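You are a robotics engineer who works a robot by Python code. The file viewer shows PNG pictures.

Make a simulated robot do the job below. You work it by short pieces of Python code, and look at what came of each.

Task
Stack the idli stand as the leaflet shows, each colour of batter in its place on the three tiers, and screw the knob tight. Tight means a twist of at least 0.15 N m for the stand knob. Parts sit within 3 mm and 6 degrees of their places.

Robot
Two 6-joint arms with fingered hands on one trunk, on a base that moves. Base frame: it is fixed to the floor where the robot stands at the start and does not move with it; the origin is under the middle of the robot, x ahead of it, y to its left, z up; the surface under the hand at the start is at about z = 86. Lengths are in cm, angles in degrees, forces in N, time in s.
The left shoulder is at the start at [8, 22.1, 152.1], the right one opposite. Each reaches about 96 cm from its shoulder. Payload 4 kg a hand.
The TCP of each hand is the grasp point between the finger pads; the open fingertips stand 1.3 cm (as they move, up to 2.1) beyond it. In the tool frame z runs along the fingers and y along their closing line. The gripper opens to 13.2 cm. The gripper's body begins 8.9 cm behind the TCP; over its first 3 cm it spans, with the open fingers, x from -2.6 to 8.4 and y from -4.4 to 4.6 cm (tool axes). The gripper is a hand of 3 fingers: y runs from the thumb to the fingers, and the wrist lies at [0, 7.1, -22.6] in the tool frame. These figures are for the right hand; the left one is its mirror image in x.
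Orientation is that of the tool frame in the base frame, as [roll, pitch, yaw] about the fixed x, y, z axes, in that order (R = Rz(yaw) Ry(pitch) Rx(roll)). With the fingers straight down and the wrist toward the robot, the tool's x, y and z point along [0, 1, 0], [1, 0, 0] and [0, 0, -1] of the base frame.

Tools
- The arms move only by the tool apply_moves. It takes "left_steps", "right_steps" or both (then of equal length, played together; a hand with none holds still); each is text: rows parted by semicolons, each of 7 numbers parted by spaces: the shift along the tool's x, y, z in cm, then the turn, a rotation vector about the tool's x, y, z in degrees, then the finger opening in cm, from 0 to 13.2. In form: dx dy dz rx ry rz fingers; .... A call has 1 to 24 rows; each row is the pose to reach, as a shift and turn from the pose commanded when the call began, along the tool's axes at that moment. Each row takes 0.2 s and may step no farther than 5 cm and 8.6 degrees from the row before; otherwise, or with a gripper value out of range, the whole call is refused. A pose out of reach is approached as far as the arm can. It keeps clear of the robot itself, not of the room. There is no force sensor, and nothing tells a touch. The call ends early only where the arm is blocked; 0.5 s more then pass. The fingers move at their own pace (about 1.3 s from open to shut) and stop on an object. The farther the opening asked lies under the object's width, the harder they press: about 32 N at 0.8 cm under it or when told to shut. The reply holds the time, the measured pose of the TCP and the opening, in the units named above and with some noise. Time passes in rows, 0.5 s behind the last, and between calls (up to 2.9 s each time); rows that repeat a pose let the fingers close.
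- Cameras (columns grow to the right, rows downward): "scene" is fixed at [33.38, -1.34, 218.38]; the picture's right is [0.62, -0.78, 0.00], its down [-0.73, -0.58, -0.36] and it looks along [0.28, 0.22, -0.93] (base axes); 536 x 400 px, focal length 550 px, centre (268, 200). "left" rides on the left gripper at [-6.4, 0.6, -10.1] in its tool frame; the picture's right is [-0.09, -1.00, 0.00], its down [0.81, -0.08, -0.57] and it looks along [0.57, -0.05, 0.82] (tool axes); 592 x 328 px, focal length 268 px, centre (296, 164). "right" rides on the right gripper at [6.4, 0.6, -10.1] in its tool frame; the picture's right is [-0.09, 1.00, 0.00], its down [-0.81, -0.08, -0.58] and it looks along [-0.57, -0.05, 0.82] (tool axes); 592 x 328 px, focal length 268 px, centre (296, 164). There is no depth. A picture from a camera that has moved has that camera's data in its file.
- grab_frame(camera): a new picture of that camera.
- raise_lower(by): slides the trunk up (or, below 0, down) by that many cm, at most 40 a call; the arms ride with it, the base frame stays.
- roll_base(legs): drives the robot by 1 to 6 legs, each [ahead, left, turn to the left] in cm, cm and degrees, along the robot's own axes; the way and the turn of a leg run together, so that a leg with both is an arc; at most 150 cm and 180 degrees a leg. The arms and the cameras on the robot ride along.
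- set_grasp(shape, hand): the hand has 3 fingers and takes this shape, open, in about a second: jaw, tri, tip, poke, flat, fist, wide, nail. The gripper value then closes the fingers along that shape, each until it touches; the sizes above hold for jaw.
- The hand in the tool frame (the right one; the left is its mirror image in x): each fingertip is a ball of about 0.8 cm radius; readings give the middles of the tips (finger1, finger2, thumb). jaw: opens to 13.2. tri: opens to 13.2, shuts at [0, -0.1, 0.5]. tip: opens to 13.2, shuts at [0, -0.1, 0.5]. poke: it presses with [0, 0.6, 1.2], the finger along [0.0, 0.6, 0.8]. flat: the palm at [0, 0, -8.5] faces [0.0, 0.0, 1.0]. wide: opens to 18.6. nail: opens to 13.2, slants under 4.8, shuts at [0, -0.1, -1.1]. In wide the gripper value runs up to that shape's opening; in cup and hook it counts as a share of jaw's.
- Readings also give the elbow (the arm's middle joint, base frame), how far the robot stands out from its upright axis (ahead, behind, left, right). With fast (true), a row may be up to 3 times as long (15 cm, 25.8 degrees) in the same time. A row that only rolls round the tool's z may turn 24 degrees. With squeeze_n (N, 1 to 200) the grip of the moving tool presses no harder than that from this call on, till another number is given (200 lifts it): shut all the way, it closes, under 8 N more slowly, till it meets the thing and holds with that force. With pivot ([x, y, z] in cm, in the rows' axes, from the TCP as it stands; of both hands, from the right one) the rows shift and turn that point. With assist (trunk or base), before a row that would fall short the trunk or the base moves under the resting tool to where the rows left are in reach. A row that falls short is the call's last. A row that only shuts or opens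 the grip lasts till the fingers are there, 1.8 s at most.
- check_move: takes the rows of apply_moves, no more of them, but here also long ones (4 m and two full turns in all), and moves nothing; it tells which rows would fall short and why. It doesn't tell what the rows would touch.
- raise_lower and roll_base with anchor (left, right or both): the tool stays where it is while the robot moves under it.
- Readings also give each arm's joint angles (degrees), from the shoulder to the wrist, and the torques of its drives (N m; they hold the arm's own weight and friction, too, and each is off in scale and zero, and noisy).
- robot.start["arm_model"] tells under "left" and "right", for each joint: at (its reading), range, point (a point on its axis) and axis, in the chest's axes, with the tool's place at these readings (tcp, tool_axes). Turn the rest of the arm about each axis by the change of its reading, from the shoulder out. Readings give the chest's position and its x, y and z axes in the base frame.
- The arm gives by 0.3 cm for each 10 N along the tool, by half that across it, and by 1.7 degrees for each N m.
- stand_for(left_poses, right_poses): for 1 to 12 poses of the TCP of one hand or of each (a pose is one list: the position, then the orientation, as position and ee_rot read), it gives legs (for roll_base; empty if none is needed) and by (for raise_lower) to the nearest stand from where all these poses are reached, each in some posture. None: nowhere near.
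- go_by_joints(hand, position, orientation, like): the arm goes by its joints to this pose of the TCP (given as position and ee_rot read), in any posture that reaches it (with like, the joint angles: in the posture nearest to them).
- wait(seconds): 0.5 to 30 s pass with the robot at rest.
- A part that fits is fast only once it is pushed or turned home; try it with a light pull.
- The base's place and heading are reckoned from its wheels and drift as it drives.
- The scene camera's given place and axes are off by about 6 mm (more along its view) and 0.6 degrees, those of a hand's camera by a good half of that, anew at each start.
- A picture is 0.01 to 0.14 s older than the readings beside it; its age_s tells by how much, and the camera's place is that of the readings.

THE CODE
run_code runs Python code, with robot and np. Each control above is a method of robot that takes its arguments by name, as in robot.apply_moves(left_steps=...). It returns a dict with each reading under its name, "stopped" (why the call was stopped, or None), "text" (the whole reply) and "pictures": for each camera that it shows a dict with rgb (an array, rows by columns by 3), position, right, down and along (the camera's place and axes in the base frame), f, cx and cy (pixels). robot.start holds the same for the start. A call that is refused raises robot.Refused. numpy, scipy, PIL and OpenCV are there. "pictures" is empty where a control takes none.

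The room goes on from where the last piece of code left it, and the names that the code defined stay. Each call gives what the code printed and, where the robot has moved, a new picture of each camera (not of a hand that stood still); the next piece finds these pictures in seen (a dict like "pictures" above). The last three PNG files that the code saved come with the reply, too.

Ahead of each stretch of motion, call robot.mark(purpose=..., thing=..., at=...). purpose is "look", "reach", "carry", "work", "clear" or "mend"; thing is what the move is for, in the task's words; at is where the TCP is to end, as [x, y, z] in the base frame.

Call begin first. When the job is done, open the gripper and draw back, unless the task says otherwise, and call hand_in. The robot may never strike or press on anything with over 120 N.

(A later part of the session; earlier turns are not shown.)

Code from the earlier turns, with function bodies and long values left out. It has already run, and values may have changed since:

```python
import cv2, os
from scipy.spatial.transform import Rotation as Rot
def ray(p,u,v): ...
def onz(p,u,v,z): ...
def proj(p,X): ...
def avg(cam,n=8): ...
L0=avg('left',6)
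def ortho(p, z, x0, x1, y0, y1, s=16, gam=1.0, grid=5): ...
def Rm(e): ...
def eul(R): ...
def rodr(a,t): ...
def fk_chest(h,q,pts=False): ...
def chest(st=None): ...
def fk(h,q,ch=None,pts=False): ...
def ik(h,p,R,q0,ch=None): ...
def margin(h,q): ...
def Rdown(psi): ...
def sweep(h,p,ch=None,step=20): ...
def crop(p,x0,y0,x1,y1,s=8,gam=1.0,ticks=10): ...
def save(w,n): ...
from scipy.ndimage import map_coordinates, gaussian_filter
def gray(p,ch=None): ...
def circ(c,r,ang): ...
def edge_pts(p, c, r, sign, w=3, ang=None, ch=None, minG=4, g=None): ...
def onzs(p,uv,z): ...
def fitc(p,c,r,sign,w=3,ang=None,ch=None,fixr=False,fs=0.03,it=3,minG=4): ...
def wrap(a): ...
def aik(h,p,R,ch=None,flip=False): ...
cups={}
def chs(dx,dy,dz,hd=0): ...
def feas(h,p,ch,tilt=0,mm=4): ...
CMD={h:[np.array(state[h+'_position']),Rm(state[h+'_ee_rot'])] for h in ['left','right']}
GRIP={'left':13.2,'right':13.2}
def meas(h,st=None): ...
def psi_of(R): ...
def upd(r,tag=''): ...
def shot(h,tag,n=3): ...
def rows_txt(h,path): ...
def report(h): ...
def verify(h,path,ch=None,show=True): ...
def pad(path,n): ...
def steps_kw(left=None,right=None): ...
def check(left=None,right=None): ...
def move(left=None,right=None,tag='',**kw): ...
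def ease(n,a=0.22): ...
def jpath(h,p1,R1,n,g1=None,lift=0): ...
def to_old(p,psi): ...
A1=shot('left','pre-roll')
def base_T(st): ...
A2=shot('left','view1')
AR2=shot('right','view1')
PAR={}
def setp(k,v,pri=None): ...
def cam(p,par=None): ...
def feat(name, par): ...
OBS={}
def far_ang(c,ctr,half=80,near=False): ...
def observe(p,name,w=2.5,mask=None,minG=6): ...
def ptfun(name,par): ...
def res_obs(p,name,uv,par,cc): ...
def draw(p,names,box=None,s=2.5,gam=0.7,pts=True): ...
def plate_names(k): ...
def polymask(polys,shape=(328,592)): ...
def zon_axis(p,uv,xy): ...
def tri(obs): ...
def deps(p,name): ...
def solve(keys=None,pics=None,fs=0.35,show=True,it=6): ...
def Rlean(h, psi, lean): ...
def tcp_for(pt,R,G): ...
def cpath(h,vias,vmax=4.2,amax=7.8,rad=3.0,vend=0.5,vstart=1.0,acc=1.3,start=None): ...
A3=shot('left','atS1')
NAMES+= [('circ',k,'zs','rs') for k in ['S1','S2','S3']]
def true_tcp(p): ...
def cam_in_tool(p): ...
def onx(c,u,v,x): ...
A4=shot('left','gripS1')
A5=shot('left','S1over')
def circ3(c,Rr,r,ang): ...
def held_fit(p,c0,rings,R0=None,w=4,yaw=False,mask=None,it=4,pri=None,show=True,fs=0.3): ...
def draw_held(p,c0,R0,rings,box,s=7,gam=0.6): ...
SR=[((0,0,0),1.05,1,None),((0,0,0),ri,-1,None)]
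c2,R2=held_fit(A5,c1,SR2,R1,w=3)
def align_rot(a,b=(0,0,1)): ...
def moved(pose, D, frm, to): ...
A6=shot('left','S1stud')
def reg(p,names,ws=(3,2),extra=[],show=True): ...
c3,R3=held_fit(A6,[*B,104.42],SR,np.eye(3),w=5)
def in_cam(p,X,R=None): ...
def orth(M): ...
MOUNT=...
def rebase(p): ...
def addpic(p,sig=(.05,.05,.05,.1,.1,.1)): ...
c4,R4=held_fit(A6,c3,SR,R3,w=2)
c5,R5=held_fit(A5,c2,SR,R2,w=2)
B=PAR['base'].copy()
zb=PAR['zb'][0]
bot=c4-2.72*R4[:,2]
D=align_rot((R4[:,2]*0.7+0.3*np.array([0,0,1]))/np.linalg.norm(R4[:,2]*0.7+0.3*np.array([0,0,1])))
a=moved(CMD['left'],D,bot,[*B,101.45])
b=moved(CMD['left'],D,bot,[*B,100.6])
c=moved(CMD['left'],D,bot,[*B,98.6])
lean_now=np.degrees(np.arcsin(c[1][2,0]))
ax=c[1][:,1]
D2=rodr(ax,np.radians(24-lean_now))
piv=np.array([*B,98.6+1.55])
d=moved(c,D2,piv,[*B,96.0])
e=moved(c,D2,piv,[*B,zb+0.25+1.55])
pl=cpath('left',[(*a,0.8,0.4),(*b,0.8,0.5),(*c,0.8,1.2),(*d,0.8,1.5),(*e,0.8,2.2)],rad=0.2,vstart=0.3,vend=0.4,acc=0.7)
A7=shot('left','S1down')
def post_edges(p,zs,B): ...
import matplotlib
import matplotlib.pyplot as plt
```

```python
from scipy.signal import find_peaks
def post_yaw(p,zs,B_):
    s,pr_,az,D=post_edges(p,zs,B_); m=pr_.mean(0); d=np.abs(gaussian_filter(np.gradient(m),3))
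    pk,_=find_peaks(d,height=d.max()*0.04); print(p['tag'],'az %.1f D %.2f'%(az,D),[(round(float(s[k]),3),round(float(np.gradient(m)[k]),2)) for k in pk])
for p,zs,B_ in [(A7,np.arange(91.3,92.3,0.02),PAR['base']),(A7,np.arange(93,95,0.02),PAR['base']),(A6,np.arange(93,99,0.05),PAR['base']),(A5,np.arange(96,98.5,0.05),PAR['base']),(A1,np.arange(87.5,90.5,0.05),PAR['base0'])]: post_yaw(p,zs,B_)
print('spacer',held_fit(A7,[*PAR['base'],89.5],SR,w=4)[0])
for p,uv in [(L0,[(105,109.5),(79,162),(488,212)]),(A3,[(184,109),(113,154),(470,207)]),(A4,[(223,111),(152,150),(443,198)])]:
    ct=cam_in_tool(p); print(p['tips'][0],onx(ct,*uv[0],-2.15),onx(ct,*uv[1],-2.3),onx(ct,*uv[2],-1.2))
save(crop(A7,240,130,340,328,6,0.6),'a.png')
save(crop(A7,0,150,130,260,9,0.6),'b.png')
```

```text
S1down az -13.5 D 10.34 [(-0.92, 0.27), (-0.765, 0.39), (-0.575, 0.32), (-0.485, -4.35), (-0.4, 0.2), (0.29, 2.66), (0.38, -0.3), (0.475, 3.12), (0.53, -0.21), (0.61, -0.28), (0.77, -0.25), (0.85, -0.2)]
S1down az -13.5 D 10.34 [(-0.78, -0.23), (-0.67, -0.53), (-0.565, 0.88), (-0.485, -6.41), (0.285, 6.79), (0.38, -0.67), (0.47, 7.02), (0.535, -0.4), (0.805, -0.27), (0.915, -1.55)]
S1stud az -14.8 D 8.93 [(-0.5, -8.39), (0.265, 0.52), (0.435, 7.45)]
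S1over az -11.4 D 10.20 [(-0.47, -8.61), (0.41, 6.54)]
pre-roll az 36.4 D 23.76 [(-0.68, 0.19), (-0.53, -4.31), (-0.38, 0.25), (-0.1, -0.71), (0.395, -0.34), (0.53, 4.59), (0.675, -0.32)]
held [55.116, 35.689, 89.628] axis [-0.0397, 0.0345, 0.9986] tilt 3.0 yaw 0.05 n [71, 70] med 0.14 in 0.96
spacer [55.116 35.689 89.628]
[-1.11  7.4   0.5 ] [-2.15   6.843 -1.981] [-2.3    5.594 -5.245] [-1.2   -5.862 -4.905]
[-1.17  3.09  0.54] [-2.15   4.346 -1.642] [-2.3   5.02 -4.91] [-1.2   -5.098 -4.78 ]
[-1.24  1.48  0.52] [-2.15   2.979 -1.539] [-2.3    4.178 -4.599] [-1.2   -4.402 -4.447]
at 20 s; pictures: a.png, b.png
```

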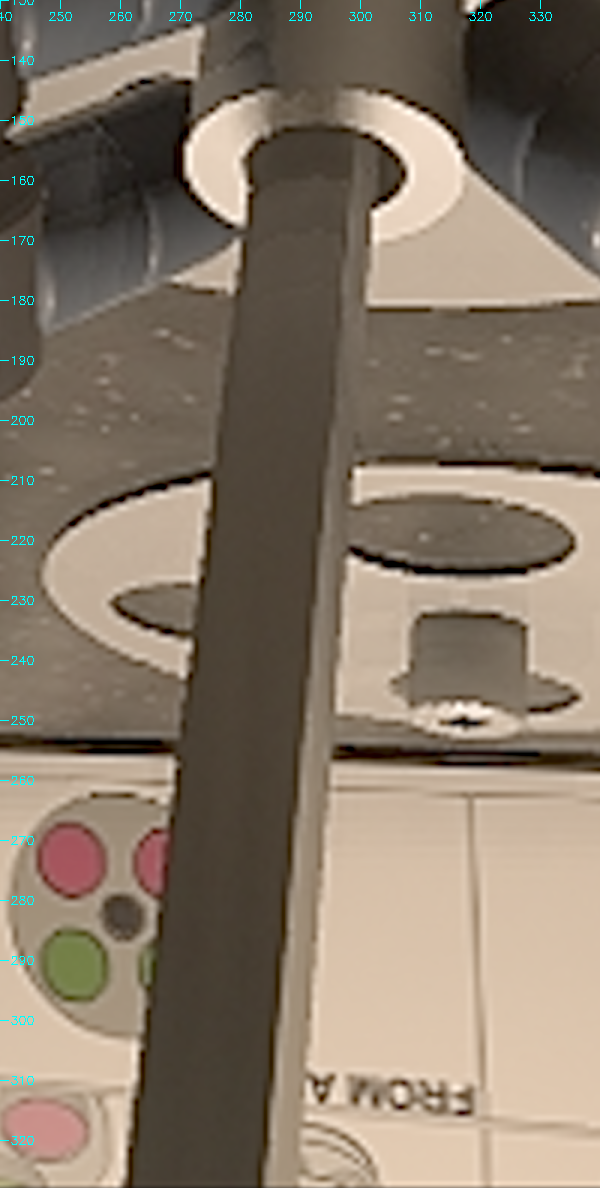

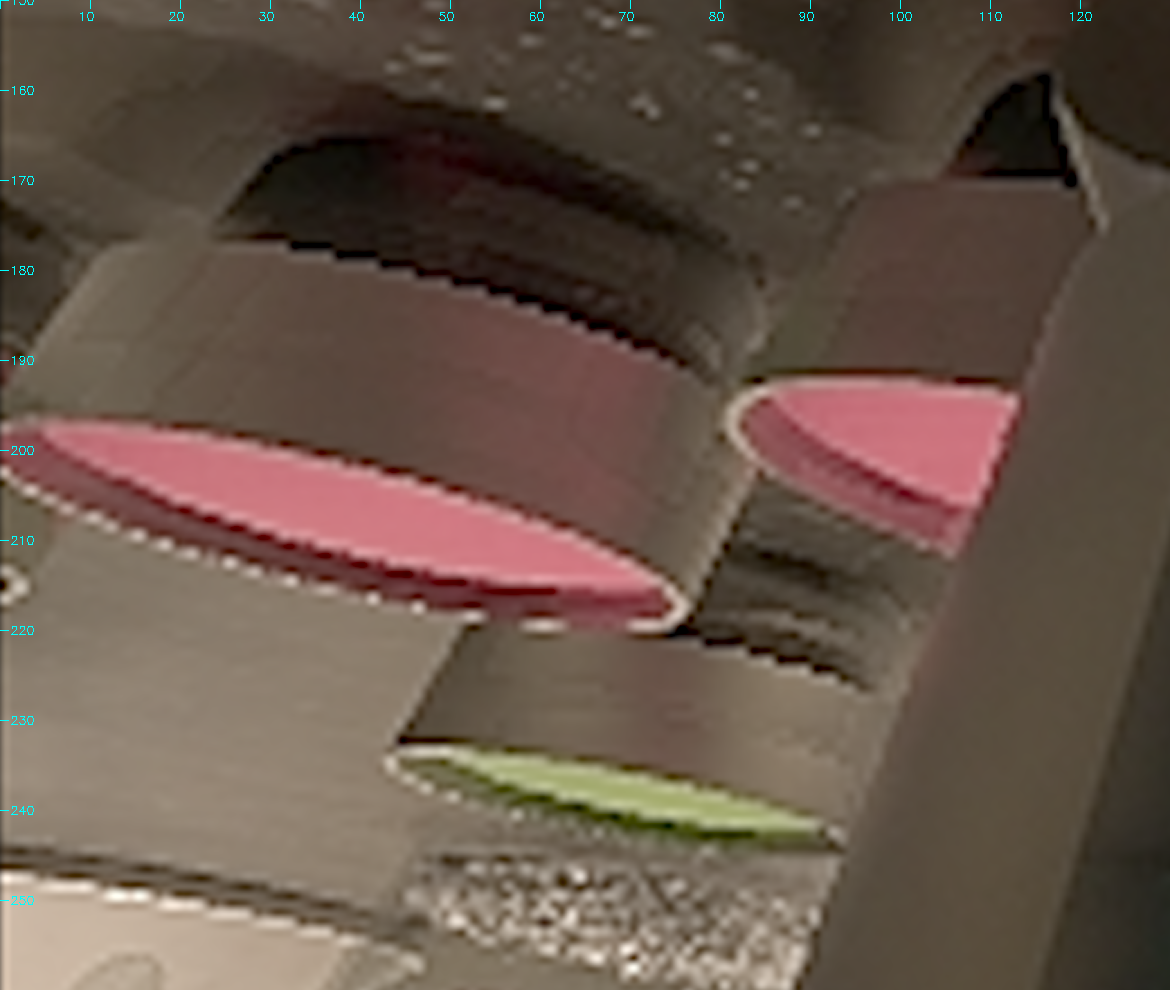

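```python
POSTYAW=46.5
def hand_pts(h,p,R,g):
    ty=g/2+0.83; s=-1 if h=='left' else 1   # s: camera side
    dj=(np.interp(ty,[1.48,3.09,7.4],[2.98,4.35,6.84]),np.interp(ty,[1.48,3.09,7.4],[-1.3,-1.4,-1.9])); mj=(np.interp(ty,[1.48,3.09,7.4],[4.2,5.05,5.6]),-4.7)
    ch=np.array([(ty,0.5,0.82),(*dj,0.98),(*mj,1.15),(3.3,-9,1.2)]); out=[]
    for x,sg in ((1.2,1),(-1.2,1),(0,-1)):
        for a,b in zip(ch,ch[1:]):
            for u in np.linspace(0,1,6): q=a+(b-a)*u; out.append((x,sg*q[0],q[1],q[2]))
    for x in(-1.6,0,1.6):
        for y in np.linspace(-3.4,3.6,8):
            for z in(-9.7,-11.5,-13): out.append((x,y,z,1.05))
    for x in(3,4.5,6,7):
        for y in(-0.3,1.5): out.append((s*x,y,-10.4,1.5))
    for t in np.linspace(0,11,6): out.append((0,7.07-0.643*t,-22.56+0.766*t,4.3+(t<3)*1.7))
    out=np.array(out); return p+out[:,:3]@R.T,out[:,3]
def cyl_dist(X,c,r,z0,z1):
    dr=np.linalg.norm(X[:,:2]-np.array(c[:2]),axis=1)-r; dz=np.maximum(z0-X[:,2],X[:,2]-z1)
    return np.where((dr<0)&(dz<0),np.maximum(dr,dz),np.hypot(np.maximum(dr,0),np.maximum(dz,0)))
ZT=PAR['zp'][0]-0.2
WORLD={}
def build_world():
    for k in cups: WORLD[k]=(PAR[k][:2].copy(),2.67,ZT,PAR['zc'][0])
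    for k in['S2','S3']: WORLD[k]=(PAR[k].copy(),1.05,ZT,PAR['zs'][0])
    for k in['PL1','PL2','PL3']:
        WORLD[k]=(PAR[k][:2].copy(),8.7,ZT,PAR['zp'][0]); WORLD[k+'hub']=(PAR[k][:2].copy(),1.15,ZT,PAR['zp'][0]+1.9)
    WORLD['knob']=(np.array([70.0,20.43]),1.75,ZT,89.4)
    WORLD['jug']=(np.array([95,-18.5]),9,ZT,104)
def world_stand():
    B=PAR['base'].copy(); WORLD['post']=(B,0.55,ZT,101.3); WORLD['stud']=(B,0.26,ZT,103.25); WORLD['base']=(B,7.92,ZT,PAR['zb'][0])
build_world(); world_stand()
LF=np.array([[91.3,12.1,86.1],[88.95,53.9,86.1],[102.3,53.6,114.2],[104.7,12.4,114.2]])
LFP=np.array([LF[0]+(LF[1]-LF[0])*u+(LF[3]-LF[0])*v for u in np.linspace(0,1,43) for v in np.linspace(0,1,32)]+[np.array([110.6,13.2,86.1])*(1-v)+LF[3]*v for v in np.linspace(0,1,30)])
def clear(h,path,skip=(),thr=1.5,carry=None,start=None):
    res={}; prev=start or (CMD[h][0],CMD[h][1],GRIP[h])
    for i,cur in enumerate(path):
        for u in(0.34,0.67,1):
            p=prev[0]*(1-u)+cur[0]*u; R=orth(prev[1]*(1-u)+cur[1]*u); g=prev[2]*(1-u)+cur[2]*u
            if carry: g=carry[0]
            X,r=hand_pts(h,p,R,g)
            if carry and len(carry)>1: X=np.r_[X,p+carry[1][:,:3]@R.T]; r=np.r_[r,carry[1][:,3]]
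            ds={k:(cyl_dist(X,*v)-r).min() for k,v in WORLD.items() if k not in skip}
            ds['table']=(X[:,2]-r-ZT).min(); ds['wall']=(64.2+(X[:,0]-58.6)*0.057-X[:,1]-r).min()
            if X[:,0].max()>80: ds['leaflet']=(np.linalg.norm(X[:,None]-LFP[None],axis=2).min(1)-r).min()
            for k,d in ds.items():
                if k not in res or d<res[k][0]: res[k]=(d,i)
        prev=cur
    print('  clearance',{k:(round(float(d),2),i) for k,(d,i) in sorted(res.items(),key=lambda t:t[1][0]) if d<thr})
B=PAR['base']; RP=Rlean('left',-104,20); GH=[0,0.12,0.5]
p0,R0=CMD['left']; back=np.array([np.cos(np.radians(165)),np.sin(np.radians(165)),0])
gp=tcp_for([*PAR['PL1'][:2],PAR['zp'][0]+1.28],RP,GH)
rel=[(p0,R0,2.6),(p0,R0,3.8)]
pl=rel+cpath('left',[(p0+back*5+[0,0,5.5],R0,4.5),(gp+back*3.2+[0,-1.5,6.5],RP,4.5),(gp-RP[:,2]*3.5,RP,4.5,2.5),(gp,RP,4.5,1.5)],start=rel[-1])
verify('left',pl); clear('left',pl,thr=2.5)
for a in pl: print(a[0],a[2])
c=cam(A7)
for nm,uv in [('shoulder',(45,180.0)),('foot bottom',(55,167))]:
    d=ray(c,*uv); print(nm,[ (rr,round(float((c['position']+d*np.roots([d[:2]@d[:2],2*d[:2]@(c['position'][:2]-PAR['P3']),np.sum((c['position'][:2]-PAR['P3'])**2)-rr*rr]).real.min())[2]),2)) for rr in (2.66,2.1)])
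for uv in [(26,171),(84.5,185),(4,187),(82,205)]:
    d=ray(c,*uv)[:2]; d/=np.linalg.norm(d); v=PAR['P3']-c['position'][:2]; print('sil r',d[0]*v[1]-d[1]*v[0])
```

```text
left rows 14 maxstep 4.01 cm 1.1 deg min margin 30.3 at 4 jump 7 qend [   5.   -1.    0.   89.  -29.  -53. -107.]
  clearance {'PL1': (0.05, 13), 'table': (0.25, 13), 'post': (0.33, 0), 'base': (0.45, 0), 'stud': (0.62, 0), 'PL1hub': (1.16, 13)}
[55.15  35.791 88.788] 2.6
[55.15  35.791 88.788] 3.8
[54.145 36.06  89.932] 3.9456855358869354
[52.37  36.536 91.954] 4.202935816285231
[51.072 38.022 93.972] 4.5
[52.223 41.344 94.385] 4.5
[53.858 45.005 94.468] 4.5
[55.493 48.665 94.552] 4.5
[56.958 51.913 94.595] 4.5
[58.106 53.449 93.634] 4.5
[59.18  53.983 91.811] 4.5
[59.781 54.068 90.477] 4.5
[60.269 53.974 89.14 ] 4.5
[60.616 53.888 88.156] 4.5
shoulder [(2.66, 87.73), (2.1, 87.55)]
foot bottom [(2.66, 86.48), (2.1, 86.28)]
sil r 2.1029998441876607
sil r -2.0160517911156983
sil r 2.672057872747148
sil r -2.569608038887681
at 20 s; pictures: none, as the robot has not moved
```

```python
robot.mark(purpose='reach',thing='first plate',at=list(map(float,gp)))
r=move(pl,None,'to PL1',squeeze_n=15)
A8=shot('left','atPL1'); addpic(A8); A8['mask']=A3['mask']
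S3pic=avg('scene',4); S3pic.update(hand='scene',tag='scene3',epoch=0)
save(draw(A8,NAMES),'a.png'); save(draw(S3pic,NAMES,(100,150,310,330),6,0.9),'b.png')
```

```text
left at [60.64 53.8  88.14] psi -104.0 | meas-cmd [ 0.024 -0.088 -0.016] [-0.024 -0.097  0.   ] | grip 4.45 tips [[-1.22, 3.07, 0.46], [1.19, 3.05, 0.48], [-0.03, -3.19, 0.37]] q [4.9, -1.3, 0.0, 89.3, -28.8, -52.7, -106.7] tq [-0.17, 10.33, -0.21, 10.14, -0.42, 0.44, 0.07]
t 24.7 chest [15.16, 12.57, 152.11] stopped None
at 25 s; pictures: scene, left, a.png, b.png
```

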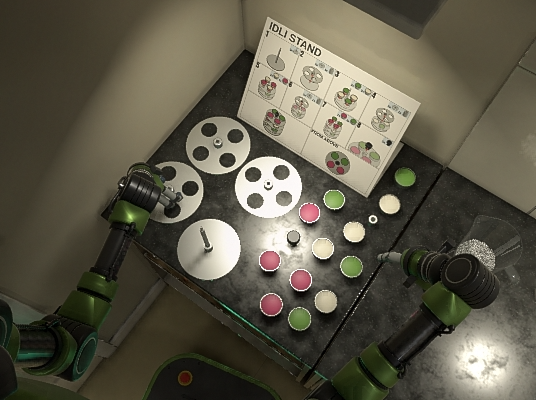

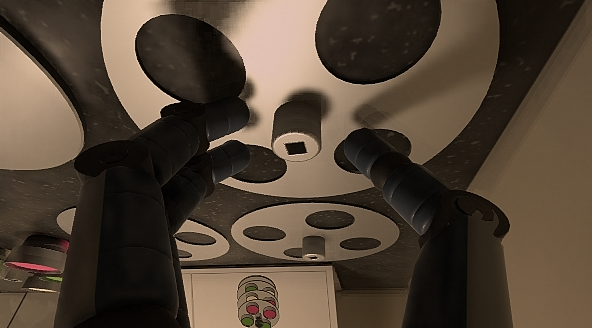

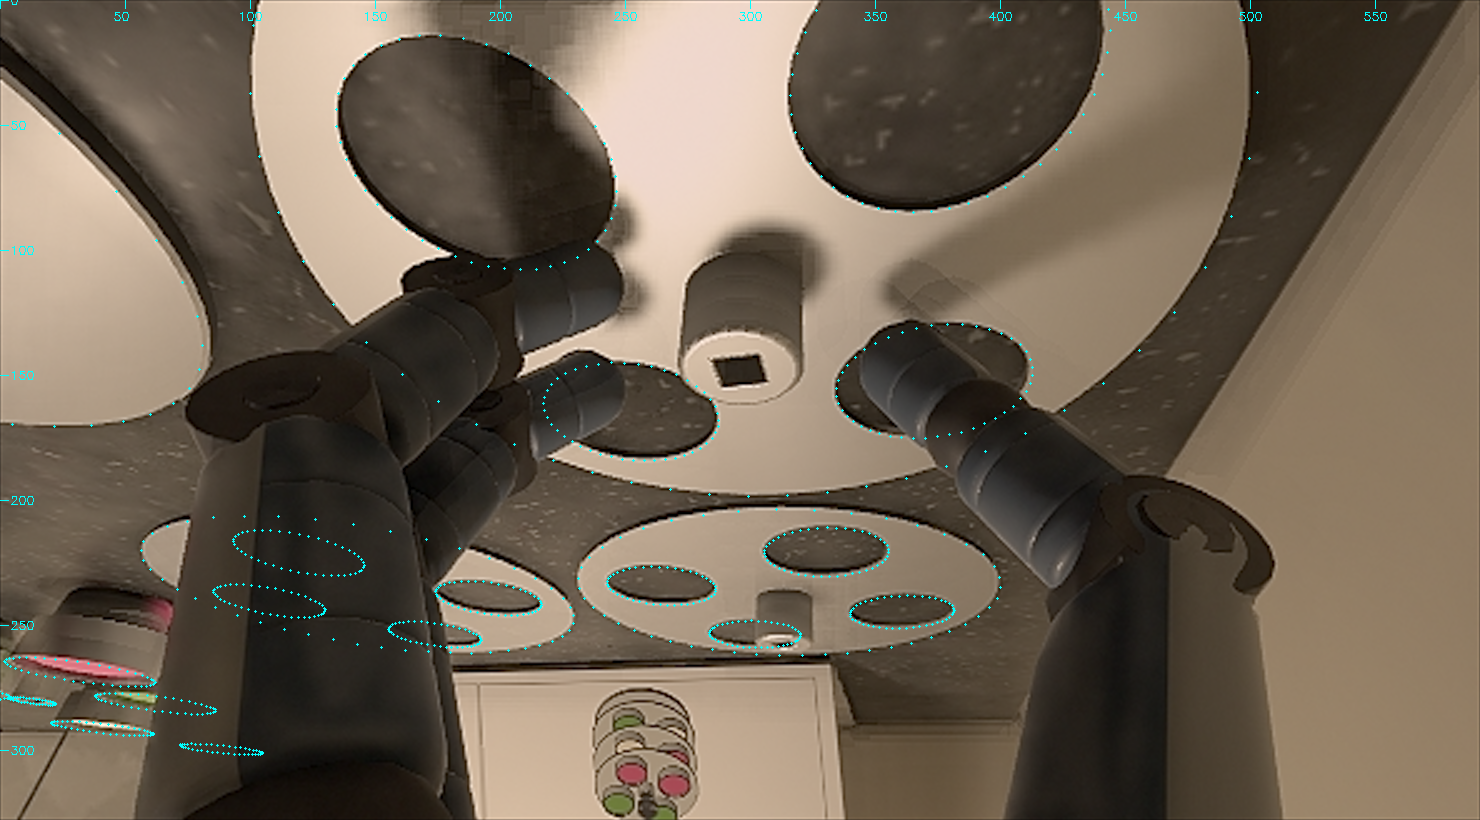

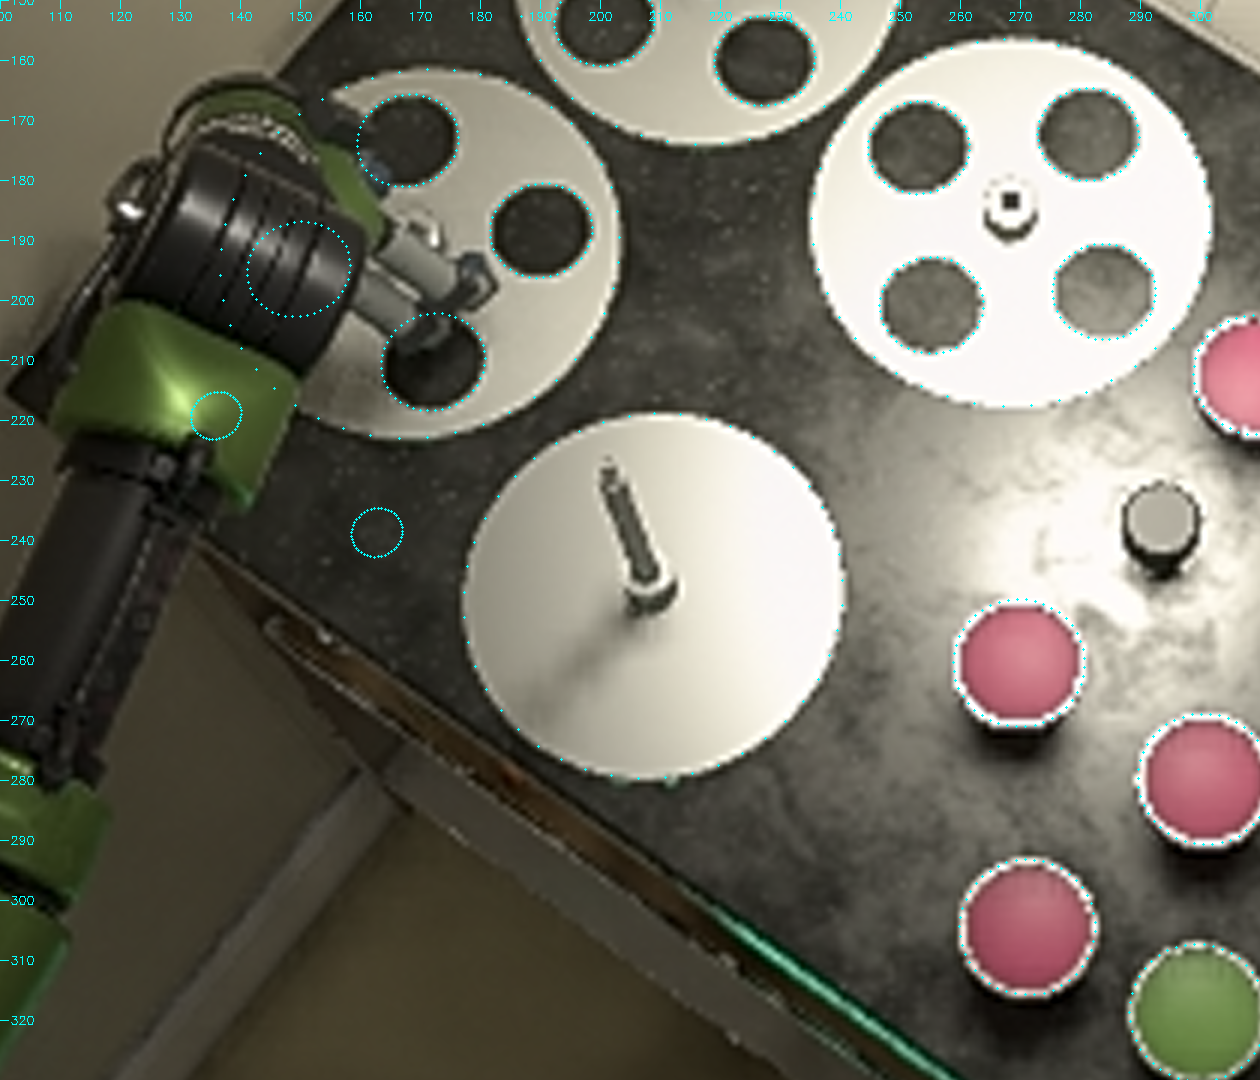

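```python
for w in (3,2):
    for n in plate_names('PL1')+plate_names('PL2')+[('base',)]: observe(A8,n,w)
    observe(S3pic,('base',),2)
    solve(show=['base','zp','zb','he_left','d_leftatPL1','PL1','Rp','rh','pitch'] if w==2 else False)
t,R=true_tcp(A8); print('tips z',[(t+R@x)[2]-PAR['zp'][0] for x in A8['tips']],'hub in tool',R.T@(np.r_[PAR['PL1'][:2],PAR['zp'][0]+1.35]-t))
save(crop(A8,260,90,330,170,12,0.7,5),'a.png')
p0,R0=CMD['left']
robot.mark(purpose='carry',thing='first plate',at=list(map(float,tcp_for([*PAR['base'],90.9],RP,GH))))
cl=[(p0,R0,3.2),(p0,R0,2.2),(p0,R0,0.8),(p0,R0,0.8),(p0,R0,0.8)]
pl=cl+[(p0+[0,0,z],R0,0.8) for z in (0.4,1.4,2.6,3.2)]
r=move(pl,None,'grip PL1',squeeze_n=15)
A9=shot('left','liftPL1'); addpic(A9); A9['mask']=A7['mask']
def plate_rings():
    q=PAR['pitch'][0]
    return [((0,0,0),PAR['Rp'][0],0,None)]+[((q*np.cos(a),q*np.sin(a),0),PAR['rh'][0],0,None) for a in np.radians([0,90,180,270])]
c1,R1=held_fit(A9,[*PAR['PL1'][:2],PAR['zp'][0]+3.2],plate_rings(),Rm([0,0,PAR['PL1'][2]]),w=10,yaw=True,mask=A9['mask'],it=6)
save(draw_held(A9,c1,R1,plate_rings(),(0,0,592,328),2.5,0.7),'b.png')
```

```text
he_left [-0.083, 0.227, -0.462, -0.331, -0.054, 0.143] +- [0.06, 0.07, 0.11, 0.04, 0.07, 0.07]
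zp [86.369] +- [0.12]
Rp [8.692] +- [0.01]
rh [2.237] +- [0.0]
pitch [5.298] +- [0.01]
zb [86.617] +- [0.12]
base [55.176, 35.596] +- [0.07, 0.06]
PL1 [60.776, 53.732, 47.875] +- [0.07, 0.05, 0.1]
d_leftatPL1 [-0.019, 0.041, 0.078, 0.049, -0.043, 0.003] +- [0.03, 0.03, 0.02, 0.05, 0.04, 0.04]
  pic left S1down 483 med 0.13 in 0.98
  pic left atPL1 710 med 0.12 in 0.97
tips z [np.float64(1.0569505319526087), np.float64(1.8639476018900893), np.float64(1.5570545126920337)] hub in tool [-0.014  0.064  0.592]
left at [60.73 53.99 91.38] psi -103.9 | meas-cmd [0.114 0.102 0.024] [-0.024 -0.097  0.1  ] | grip 1.7 tips [[-1.23, 1.61, 0.48], [1.2, 1.57, 0.45], [0.06, -1.39, 0.32]] q [5.0, -1.6, 0.0, 94.7, -27.0, -57.2, -109.7] tq [-0.31, 11.08, 0.2, 10.56, -0.31, 0.42, 0.09]
t 27.8 chest [15.17, 12.58, 152.11] stopped None
held [60.899, 53.669, 89.491] axis [-0.0397, -0.0149, 0.9991] tilt 2.4 yaw 50.22 n [29, 34, 58, 77, 0] med 0.12 in 0.98
at 28 s; pictures: scene, left, a.png, b.png
```

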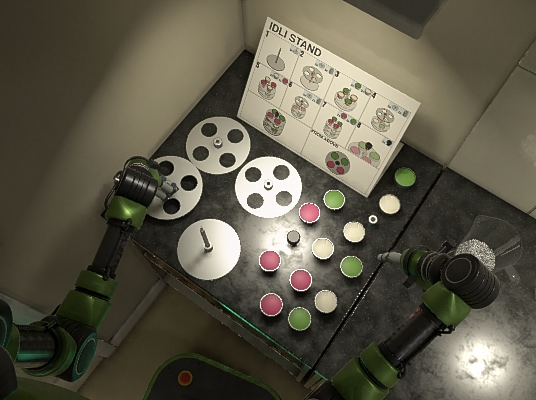

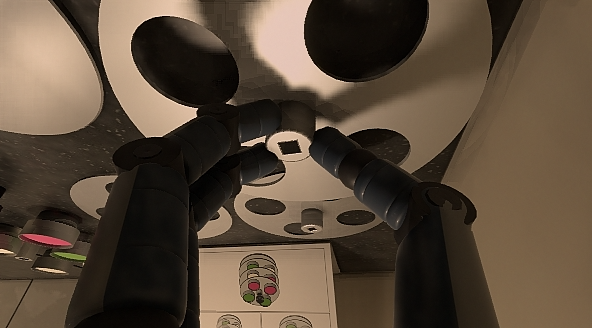

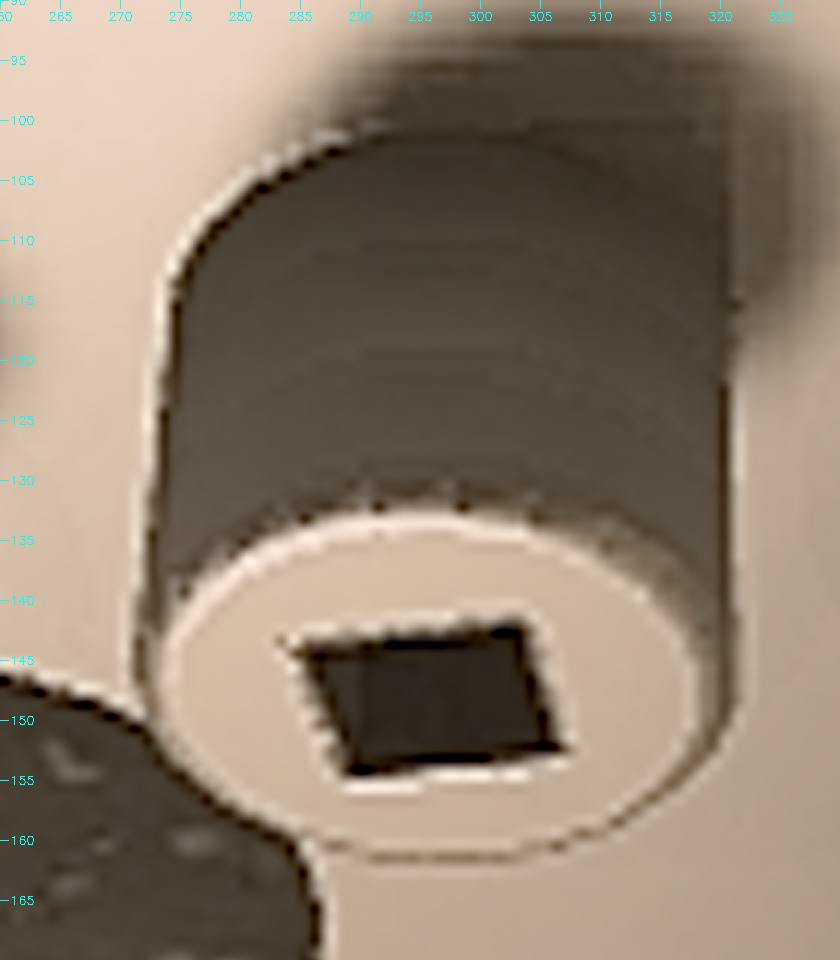

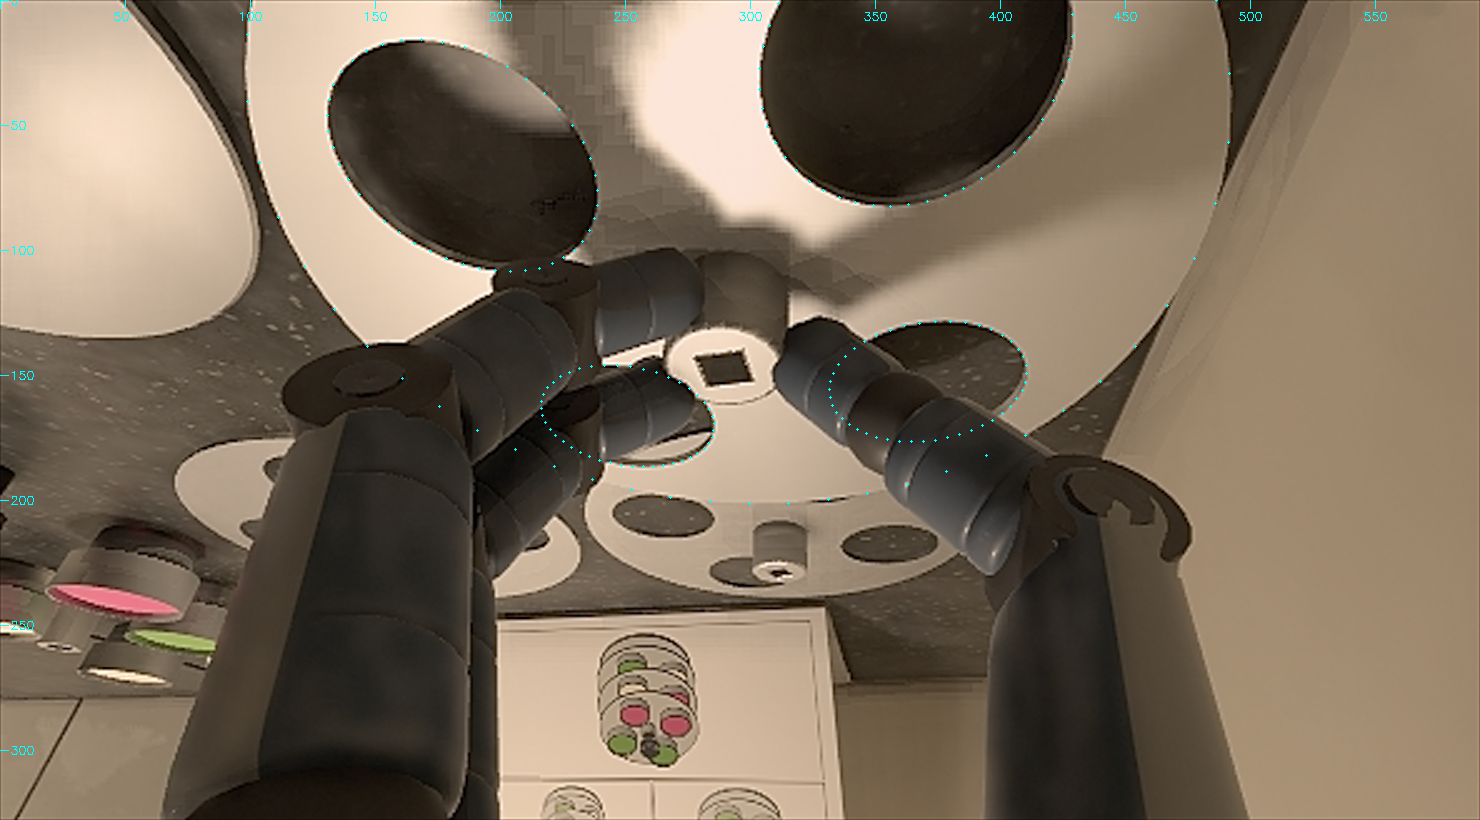

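```python
zh=PAR['zp'][0]+1.9
cs=np.array([onz(cam(A8),*uv,zh)[:2]-PAR['PL1'][:2] for uv in [(284.2,143.6),(303.7,141.7),(307.3,152.7),(288.8,154.8)]]); print(cs,cs.mean(0),[np.linalg.norm(cs[i]-cs[i-1]) for i in range(4)],np.degrees(np.arctan2(*(cs-cs.mean(0)).T[::-1])))
def in_tool(p,c,R):
    t,Rt=true_tcp(p); return Rt.T@(c-t),Rt.T@R
def cmd_for(part,c,R,off=(np.zeros(3),np.eye(3))):
    # commanded TCP so that the held part (pose in tool) lands at c,R; off = true minus commanded
    Rt=R@part[1].T; t=np.array(c,float)-Rt@part[0]
    return t-off[0],off[1].T@Rt
def off_of(p):
    t,R=true_tcp(p); return t-p['cmd'][0],R@p['cmd'][1].T
reg(A9,plate_names('PL2')+[('base',)])
c1,R1=held_fit(A9,c1,plate_rings(),R1,w=8,yaw=True,mask=A9['mask'],it=4)
PART=in_tool(A9,c1,R1); print(PART[0],off_of(A9)[0])
B=PAR['base'].copy()
over=cmd_for(PART,[*B,104.6],Rm([0,0,POSTYAW]),off_of(A5)); print(over[0],eul(over[1]))
p0,R0=CMD['left']
pl=cpath('left',[(np.r_[p0[:2]*0.85+over[0][:2]*0.15,over[0][2]+1.2],over[1],0.8),(over[0]+[0.6,2.0,0.9],over[1],0.8),(*over,0.8,1.5)],vmax=3.8,rad=5,acc=0.9)
PP=np.array([(*(PART[0]+PART[1]@[r_*np.cos(a),r_*np.sin(a),-0.1]),0.1) for a in np.radians(np.arange(0,360,5)) for r_ in (8.6,7.6,6.6,5.6,4.6,3.6,2.6,1.6,0.6)])
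del WORLD['PL1'],WORLD['PL1hub']
verify('left',pl); clear('left',pl,carry=(1.7,PP),thr=3)
for a in pl: print(a[0])
```

```text
[[-0.379 -0.503]
 [-0.404  0.409]
 [ 0.442  0.469]
 [ 0.502 -0.448]] [ 0.04  -0.018] [np.float64(0.8821570997128256), np.float64(0.9127276973659428), np.float64(0.8478717809809668), np.float64(0.9190750964108044)] [-130.823  136.1     50.508  -42.963]
d_leftliftPL1 [-0.047, 0.004, -0.042, 0.038, 0.013, -0.062] +- [0.03, 0.03, 0.04, 0.08, 0.1, 0.09]
  pic left liftPL1 27 med 0.12 in 0.81
held [60.851, 53.673, 89.449] axis [-0.0395, -0.0155, 0.9991] tilt 2.4 yaw 50.15 n [29, 31, 58, 77, 0] med 0.12 in 0.97
[-0.432  0.315  1.872] [0.082 0.144 0.001]
[ 55.09   36.032 106.418] [178.486 -17.967 -17.284]
left rows 12 maxstep 3.72 cm 1.0 deg min margin 18.5 at 9 jump 6 qend [ -23.   -8.    0.  128.  -35.  -94. -104.]
  clearance {'stud': (1.1, 11), 'S2': (1.77, 0), 'wall': (2.17, 0)}
[60.545 53.658 92.749]
[60.431 53.288 94.996]
[60.273 52.777 98.097]
[ 60.086  52.175 101.758]
[ 59.803  51.263 105.042]
[ 59.189  49.286 106.972]
[ 58.233  46.21  107.504]
[ 57.16   42.76  107.426]
[ 56.314  40.038 107.364]
[ 55.732  38.161 107.235]
[ 55.334  36.844 106.784]
[ 55.09   36.032 106.418]
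at 28 s; pictures: none, as the robot has not moved
```

```python
r=move(pl,None,'PL1 over post')
A10=shot('left','PL1over'); addpic(A10); A10['mask']=A7['mask']
t,R=true_tcp(A10)
c2,R2=held_fit(A10,t+R@PART[0],plate_rings(),R@PART[1],w=6,yaw=True,mask=A10['mask'],it=5)
print(in_tool(A10,c2,R2)[0],PART[0])
save(draw(A10,NAMES),'a.png'); save(draw_held(A10,c2,R2,plate_rings(),(0,0,592,328),2.5,0.7),'b.png')
```

```text
left at [ 55.29  36.01 106.38] psi -107.7 | meas-cmd [ 0.2   -0.022 -0.038] [ 0.184 -0.092  0.05 ] | grip 1.7 tips [[-1.23, 1.61, 0.48], [1.2, 1.57, 0.45], [0.06, -1.39, 0.32]] q [-23.1, -8.1, 0.0, 127.7, -35.2, -93.8, -104.0] tq [-0.27, 7.65, 0.03, 10.85, -0.41, 0.34, 0.07]
t 30.6 chest [15.13, 12.52, 152.11] stopped None
held [55.359, 35.592, 104.454] axis [-0.0165, 0.0005, 0.9999] tilt 0.9 yaw 46.77 n [29, 35, 42, 69, 0] med 0.13 in 0.92
[-0.408  0.313  1.881] [-0.432  0.315  1.872]
at 31 s; pictures: scene, left, a.png, b.png
```

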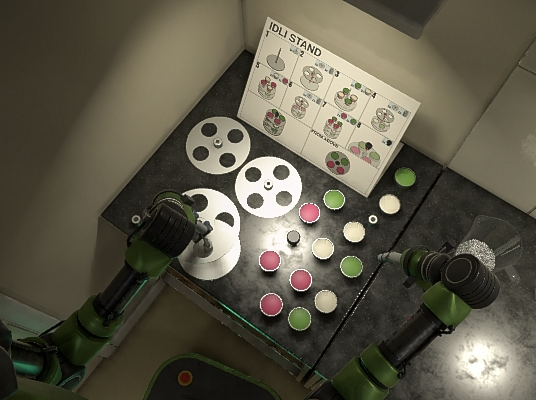

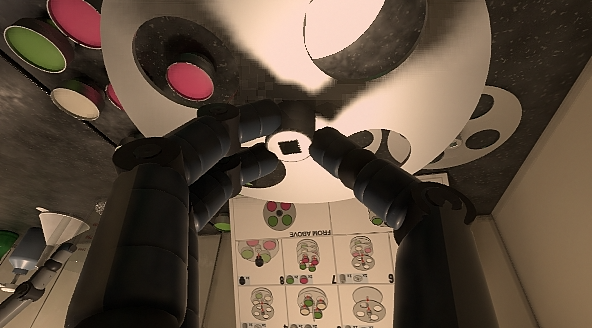

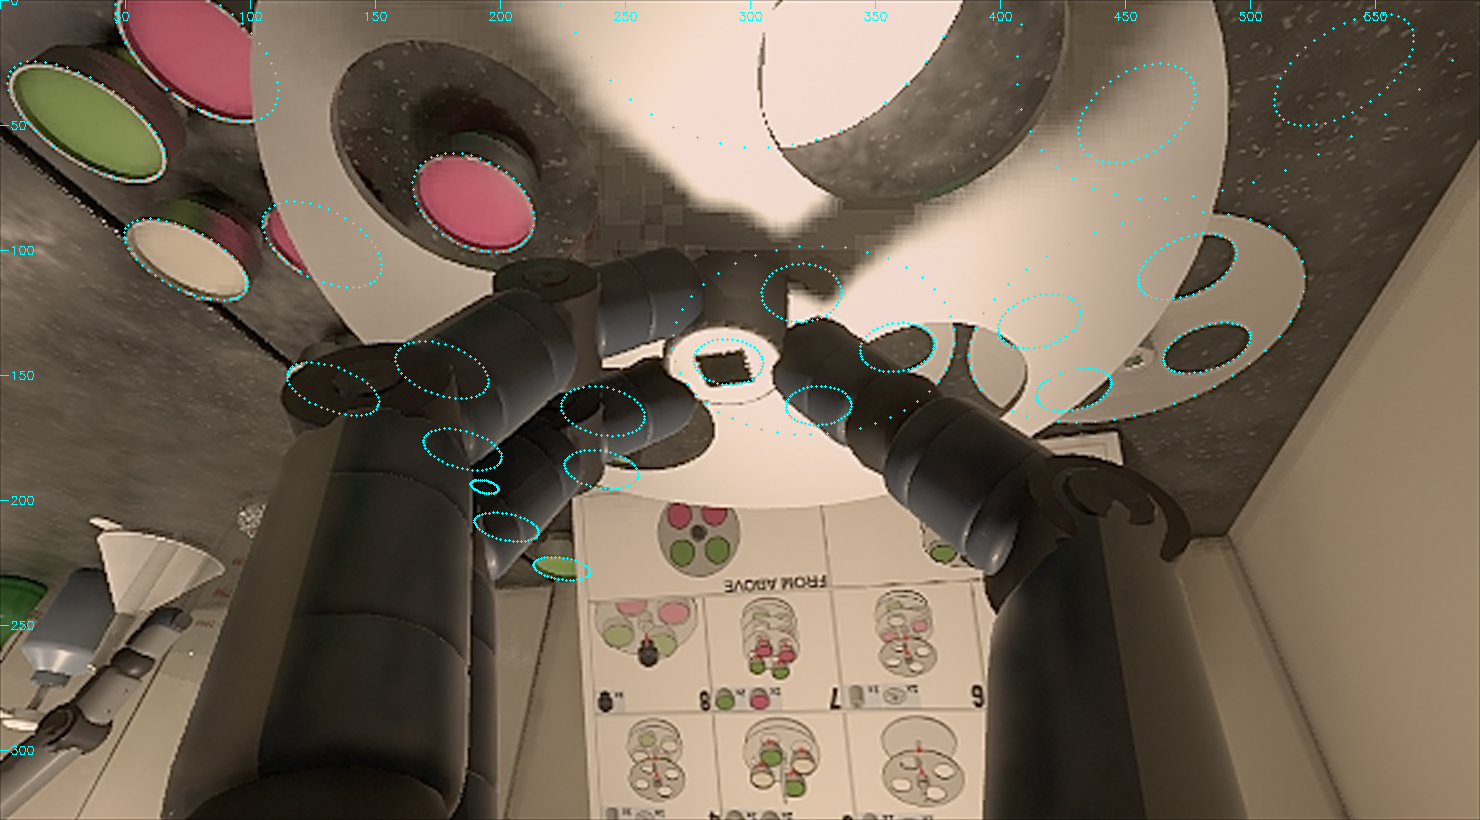

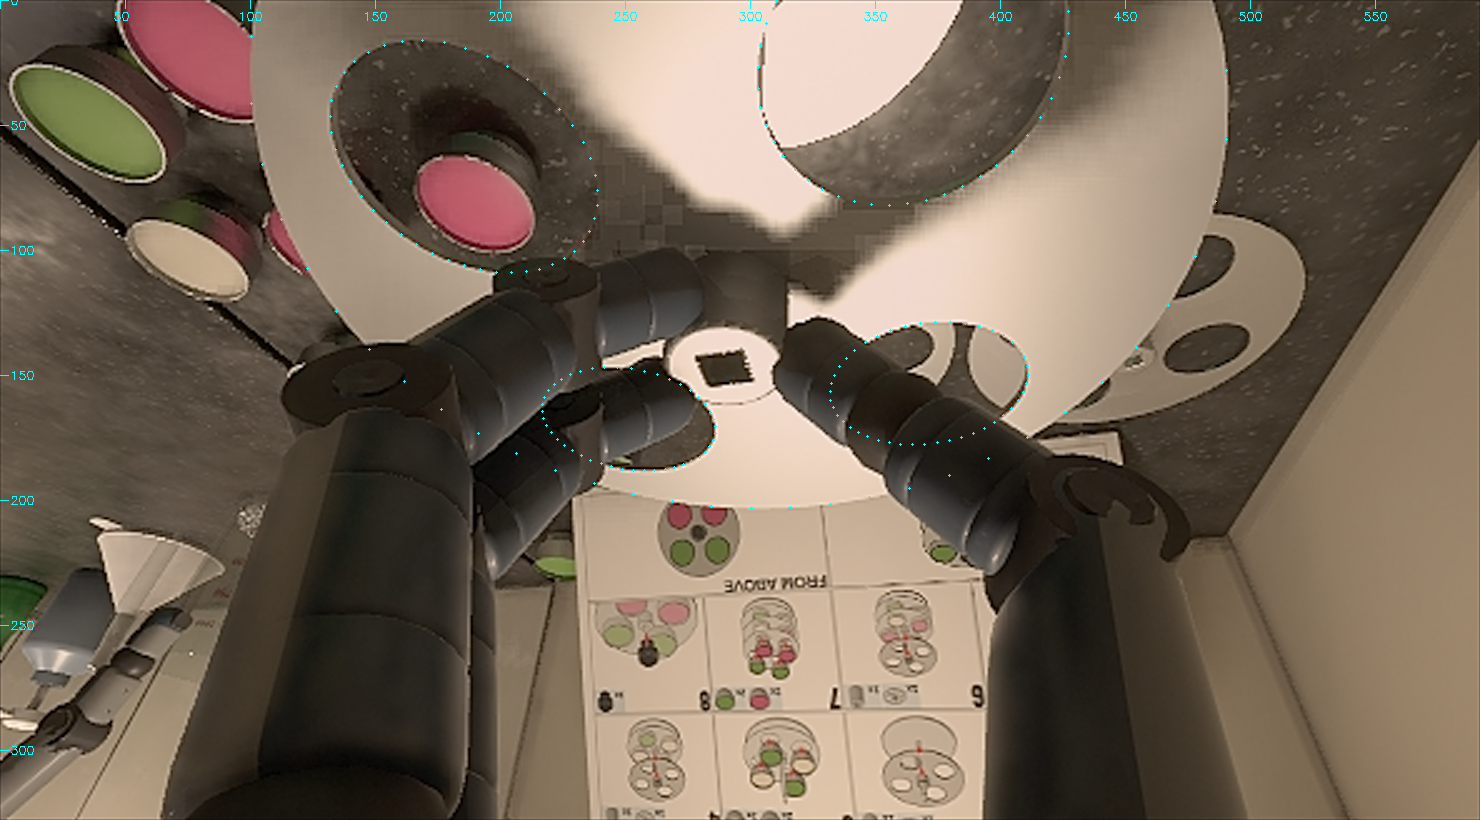

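```python
def plate_mask(p,c0,R0,dil=5):
    c=cam(p); H_,W_=p['rgb'].shape[:2]; U,V=np.meshgrid(np.arange(W_)+.5,np.arange(H_)+.5)
    d=c['along']+((U-c['cx'])/c['f'])[...,None]*c['right']+((V-c['cy'])/c['f'])[...,None]*c['down']
    d=d@R0; o=R0.T@(c['position']-c0); m=np.zeros((H_,W_),bool)
    for z in (0,-0.2):
        t=(z-o[2])/d[...,2]; X=o+d*t[...,None]; k=(np.hypot(X[...,0],X[...,1])<PAR['Rp'][0])&(t>0)
        for off,r_,_,_ in plate_rings()[1:]: k&=np.hypot(X[...,0]-off[0],X[...,1]-off[1])>r_
        m|=k
    return cv2.dilate(m.astype(np.uint8),np.ones((dil,dil),np.uint8))>0
def observe(p,name,w=2.5,mask=None,minG=6):
    c=cam(p); ctr,r=feat(name,PAR)
    if (ctr-c['position'])@c['along']<3: return 0
    if '_g' not in p: p['_g']=gaussian_filter(gray(p),0.5)
    sign=-1 if name[0]=='hole' else 1
    ang=np.radians(np.arange(0,360,1.5 if (r>5 and p['hand']!='scene') else 4.))
    uv=edge_pts(c,ctr,r,sign,w,ang,None,minG,p['_g'])
    m=p.get('mask2',p.get('mask'))
    if m is not None and len(uv): uv=uv[~m[uv[:,1].astype(int),uv[:,0].astype(int)]]
    key=(p['hand']+p['tag'],name)
    if len(uv)>=8: OBS[key]=(p,name,uv)
    else: OBS.pop(key,None)
    return len(uv)
def plate_rings():
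    q=PAR['pitch'][0]
    return [((0,0,0),PAR['Rp'][0],0,np.radians(np.arange(0,360,1.5)))]+[((q*np.cos(a),q*np.sin(a),0),PAR['rh'][0],0,np.radians(np.arange(0,360,3))) for a in np.radians([0,90,180,270])]
A10['mask2']=A10['mask']|plate_mask(A10,c2,R2)
ST_N=plate_names('PL2')+plate_names('PL3')+[('base',)]+[('cup',k) for k in ['P2','P4','G4','W4']]
for w in (3,2):
    for n in ST_N: observe(A10,n,w)
    solve(show=['base','zp','he_left','d_leftPL1over'] if w==2 else False)
t,R=true_tcp(A10)
c2,R2=held_fit(A10,t+R@PART[0],plate_rings(),R@PART[1],w=6,yaw=True,mask=A10['mask'],it=5)
print('off',off_of(A10)[0],'base',PAR['base'],'err',c2[:2]-PAR['base'])
for p in (A2,A3,A5,A6,A7,A8): print(p['tag'],off_of(p)[0])
e=res_obs(A10,('base',),OBS[('leftPL1over',('base',))][2],PAR,{id(A10):cam(A10)}); print('base res px',e.round(2))
```

```text
he_left [-0.084, 0.229, -0.482, -0.327, -0.071, 0.165] +- [0.06, 0.07, 0.11, 0.04, 0.07, 0.06]
zp [86.387] +- [0.12]
base [55.176, 35.59] +- [0.07, 0.05]
d_leftPL1over [-0.049, 0.015, -0.009, 0.009, -0.004, -0.044] +- [0.02, 0.03, 0.02, 0.04, 0.05, 0.04]
  pic left liftPL1 27 med 0.11 in 0.85
  pic left PL1over 658 med 0.13 in 0.98
held [55.296, 35.606, 104.461] axis [-0.0179, 0.0007, 0.9998] tilt 1.0 yaw 46.68 n [78, 46, 58, 92, 0] med 0.13 in 0.92
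off [ 0.143 -0.027 -0.065] base [55.176 35.59 ] err [0.12  0.016]
view1 [ 0.065 -0.023  0.042]
atS1 [0.043 0.045 0.114]
S1over [ 0.047 -0.047  0.096]
S1stud [ 0.07  -0.031 -0.003]
S1down [ 0.04  -0.002  0.064]
atPL1 [ 0.009 -0.051  0.13 ]
base res px [ 0.31 -0.13  0.03  0.25 -0.06 -0.34  0.01 -0.38  0.24 -0.02  0.02  0.15  0.27  0.21  0.14 -0.03  0.1   0.1   0.04  0.28 -0.06 -0.21  0.22  0.03 -0.14 -0.21
 -0.3   0.21 -0.22 -0.14  0.1   0.08 -0.33  0.12 -0.28  0.12  0.06 -0.22 -0.1  -0.29  0.16  0.16  0.13  0.01]
at 31 s; pictures: none, as the robot has not moved
```

```python
def plate_to(cur_c,cur_R,z,yaw=None):
    Rt=Rm([0,0,POSTYAW if yaw is None else yaw]); return moved(CMD['left'],Rt@cur_R.T,cur_c,[*PAR['base'],z])
def plate_look(tag,names,part,w=6,base_free=False):
    p=shot('left',tag); addpic(p); p['mask']=A7['mask']; t,R=true_tcp(p)
    c,Rr=held_fit(p,t+R@part[0],plate_rings(),R@part[1],w=w,yaw=True,mask=p['mask'],it=5,show=False)
    part=in_tool(p,c,Rr); p['mask2']=p['mask']|plate_mask(p,c,Rr)
    reg(p,names,extra=['base'] if base_free else [])
    t,R=true_tcp(p)
    c,Rr=held_fit(p,t+R@part[0],plate_rings(),R@part[1],w=2,yaw=True,mask=p['mask'],it=2)
    print('off',off_of(p)[0],'err',c[:2]-PAR['base'],'part',in_tool(p,c,Rr)[0])
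    return p,c,Rr,in_tool(p,c,Rr)
PART=in_tool(A10,c2,R2)
a=plate_to(c2,R2,103.8); b=plate_to(c2,R2,101.95)
pl=cpath('left',[(*a,0.8,0.6),(*b,0.8,0.8)],rad=0.1,vstart=0.4,vend=0.3)
r=move(pl,None,'PL1 on stud')
A11,c3,R3,PART=plate_look('PL1stud',ST_N,PART)
save(draw(A11,NAMES),'a.png')
```

```text
left at [ 55.2   36.09 103.98] psi -107.8 | meas-cmd [0.194 0.075 0.069] [ 0.106 -0.27   0.131] | grip 1.7 tips [[-1.23, 1.61, 0.48], [1.2, 1.57, 0.45], [0.06, -1.39, 0.32]] q [-23.1, -9.0, 0.0, 124.4, -35.0, -91.0, -102.1] tq [0.99, 6.52, 0.16, 10.44, -0.48, 0.38, 0.07]
t 31.9 chest [15.13, 12.53, 152.11] stopped None
d_leftPL1stud [0.008, -0.033, 0.02, 0.013, -0.056, 0.019] +- [0.01, 0.01, 0.01, 0.03, 0.04, 0.02]
  pic left PL1stud 698 med 0.12 in 0.98
held [55.304, 35.61, 102.054] axis [-0.0047, 0.0003, 1.0] tilt 0.3 yaw 46.62 n [78, 46, 62, 95, 0] med 0.14 in 0.92
off [ 0.259 -0.004  0.035] err [0.128 0.02 ] part [-0.412  0.32   1.863]
at 32 s; pictures: scene, left, a.png
```

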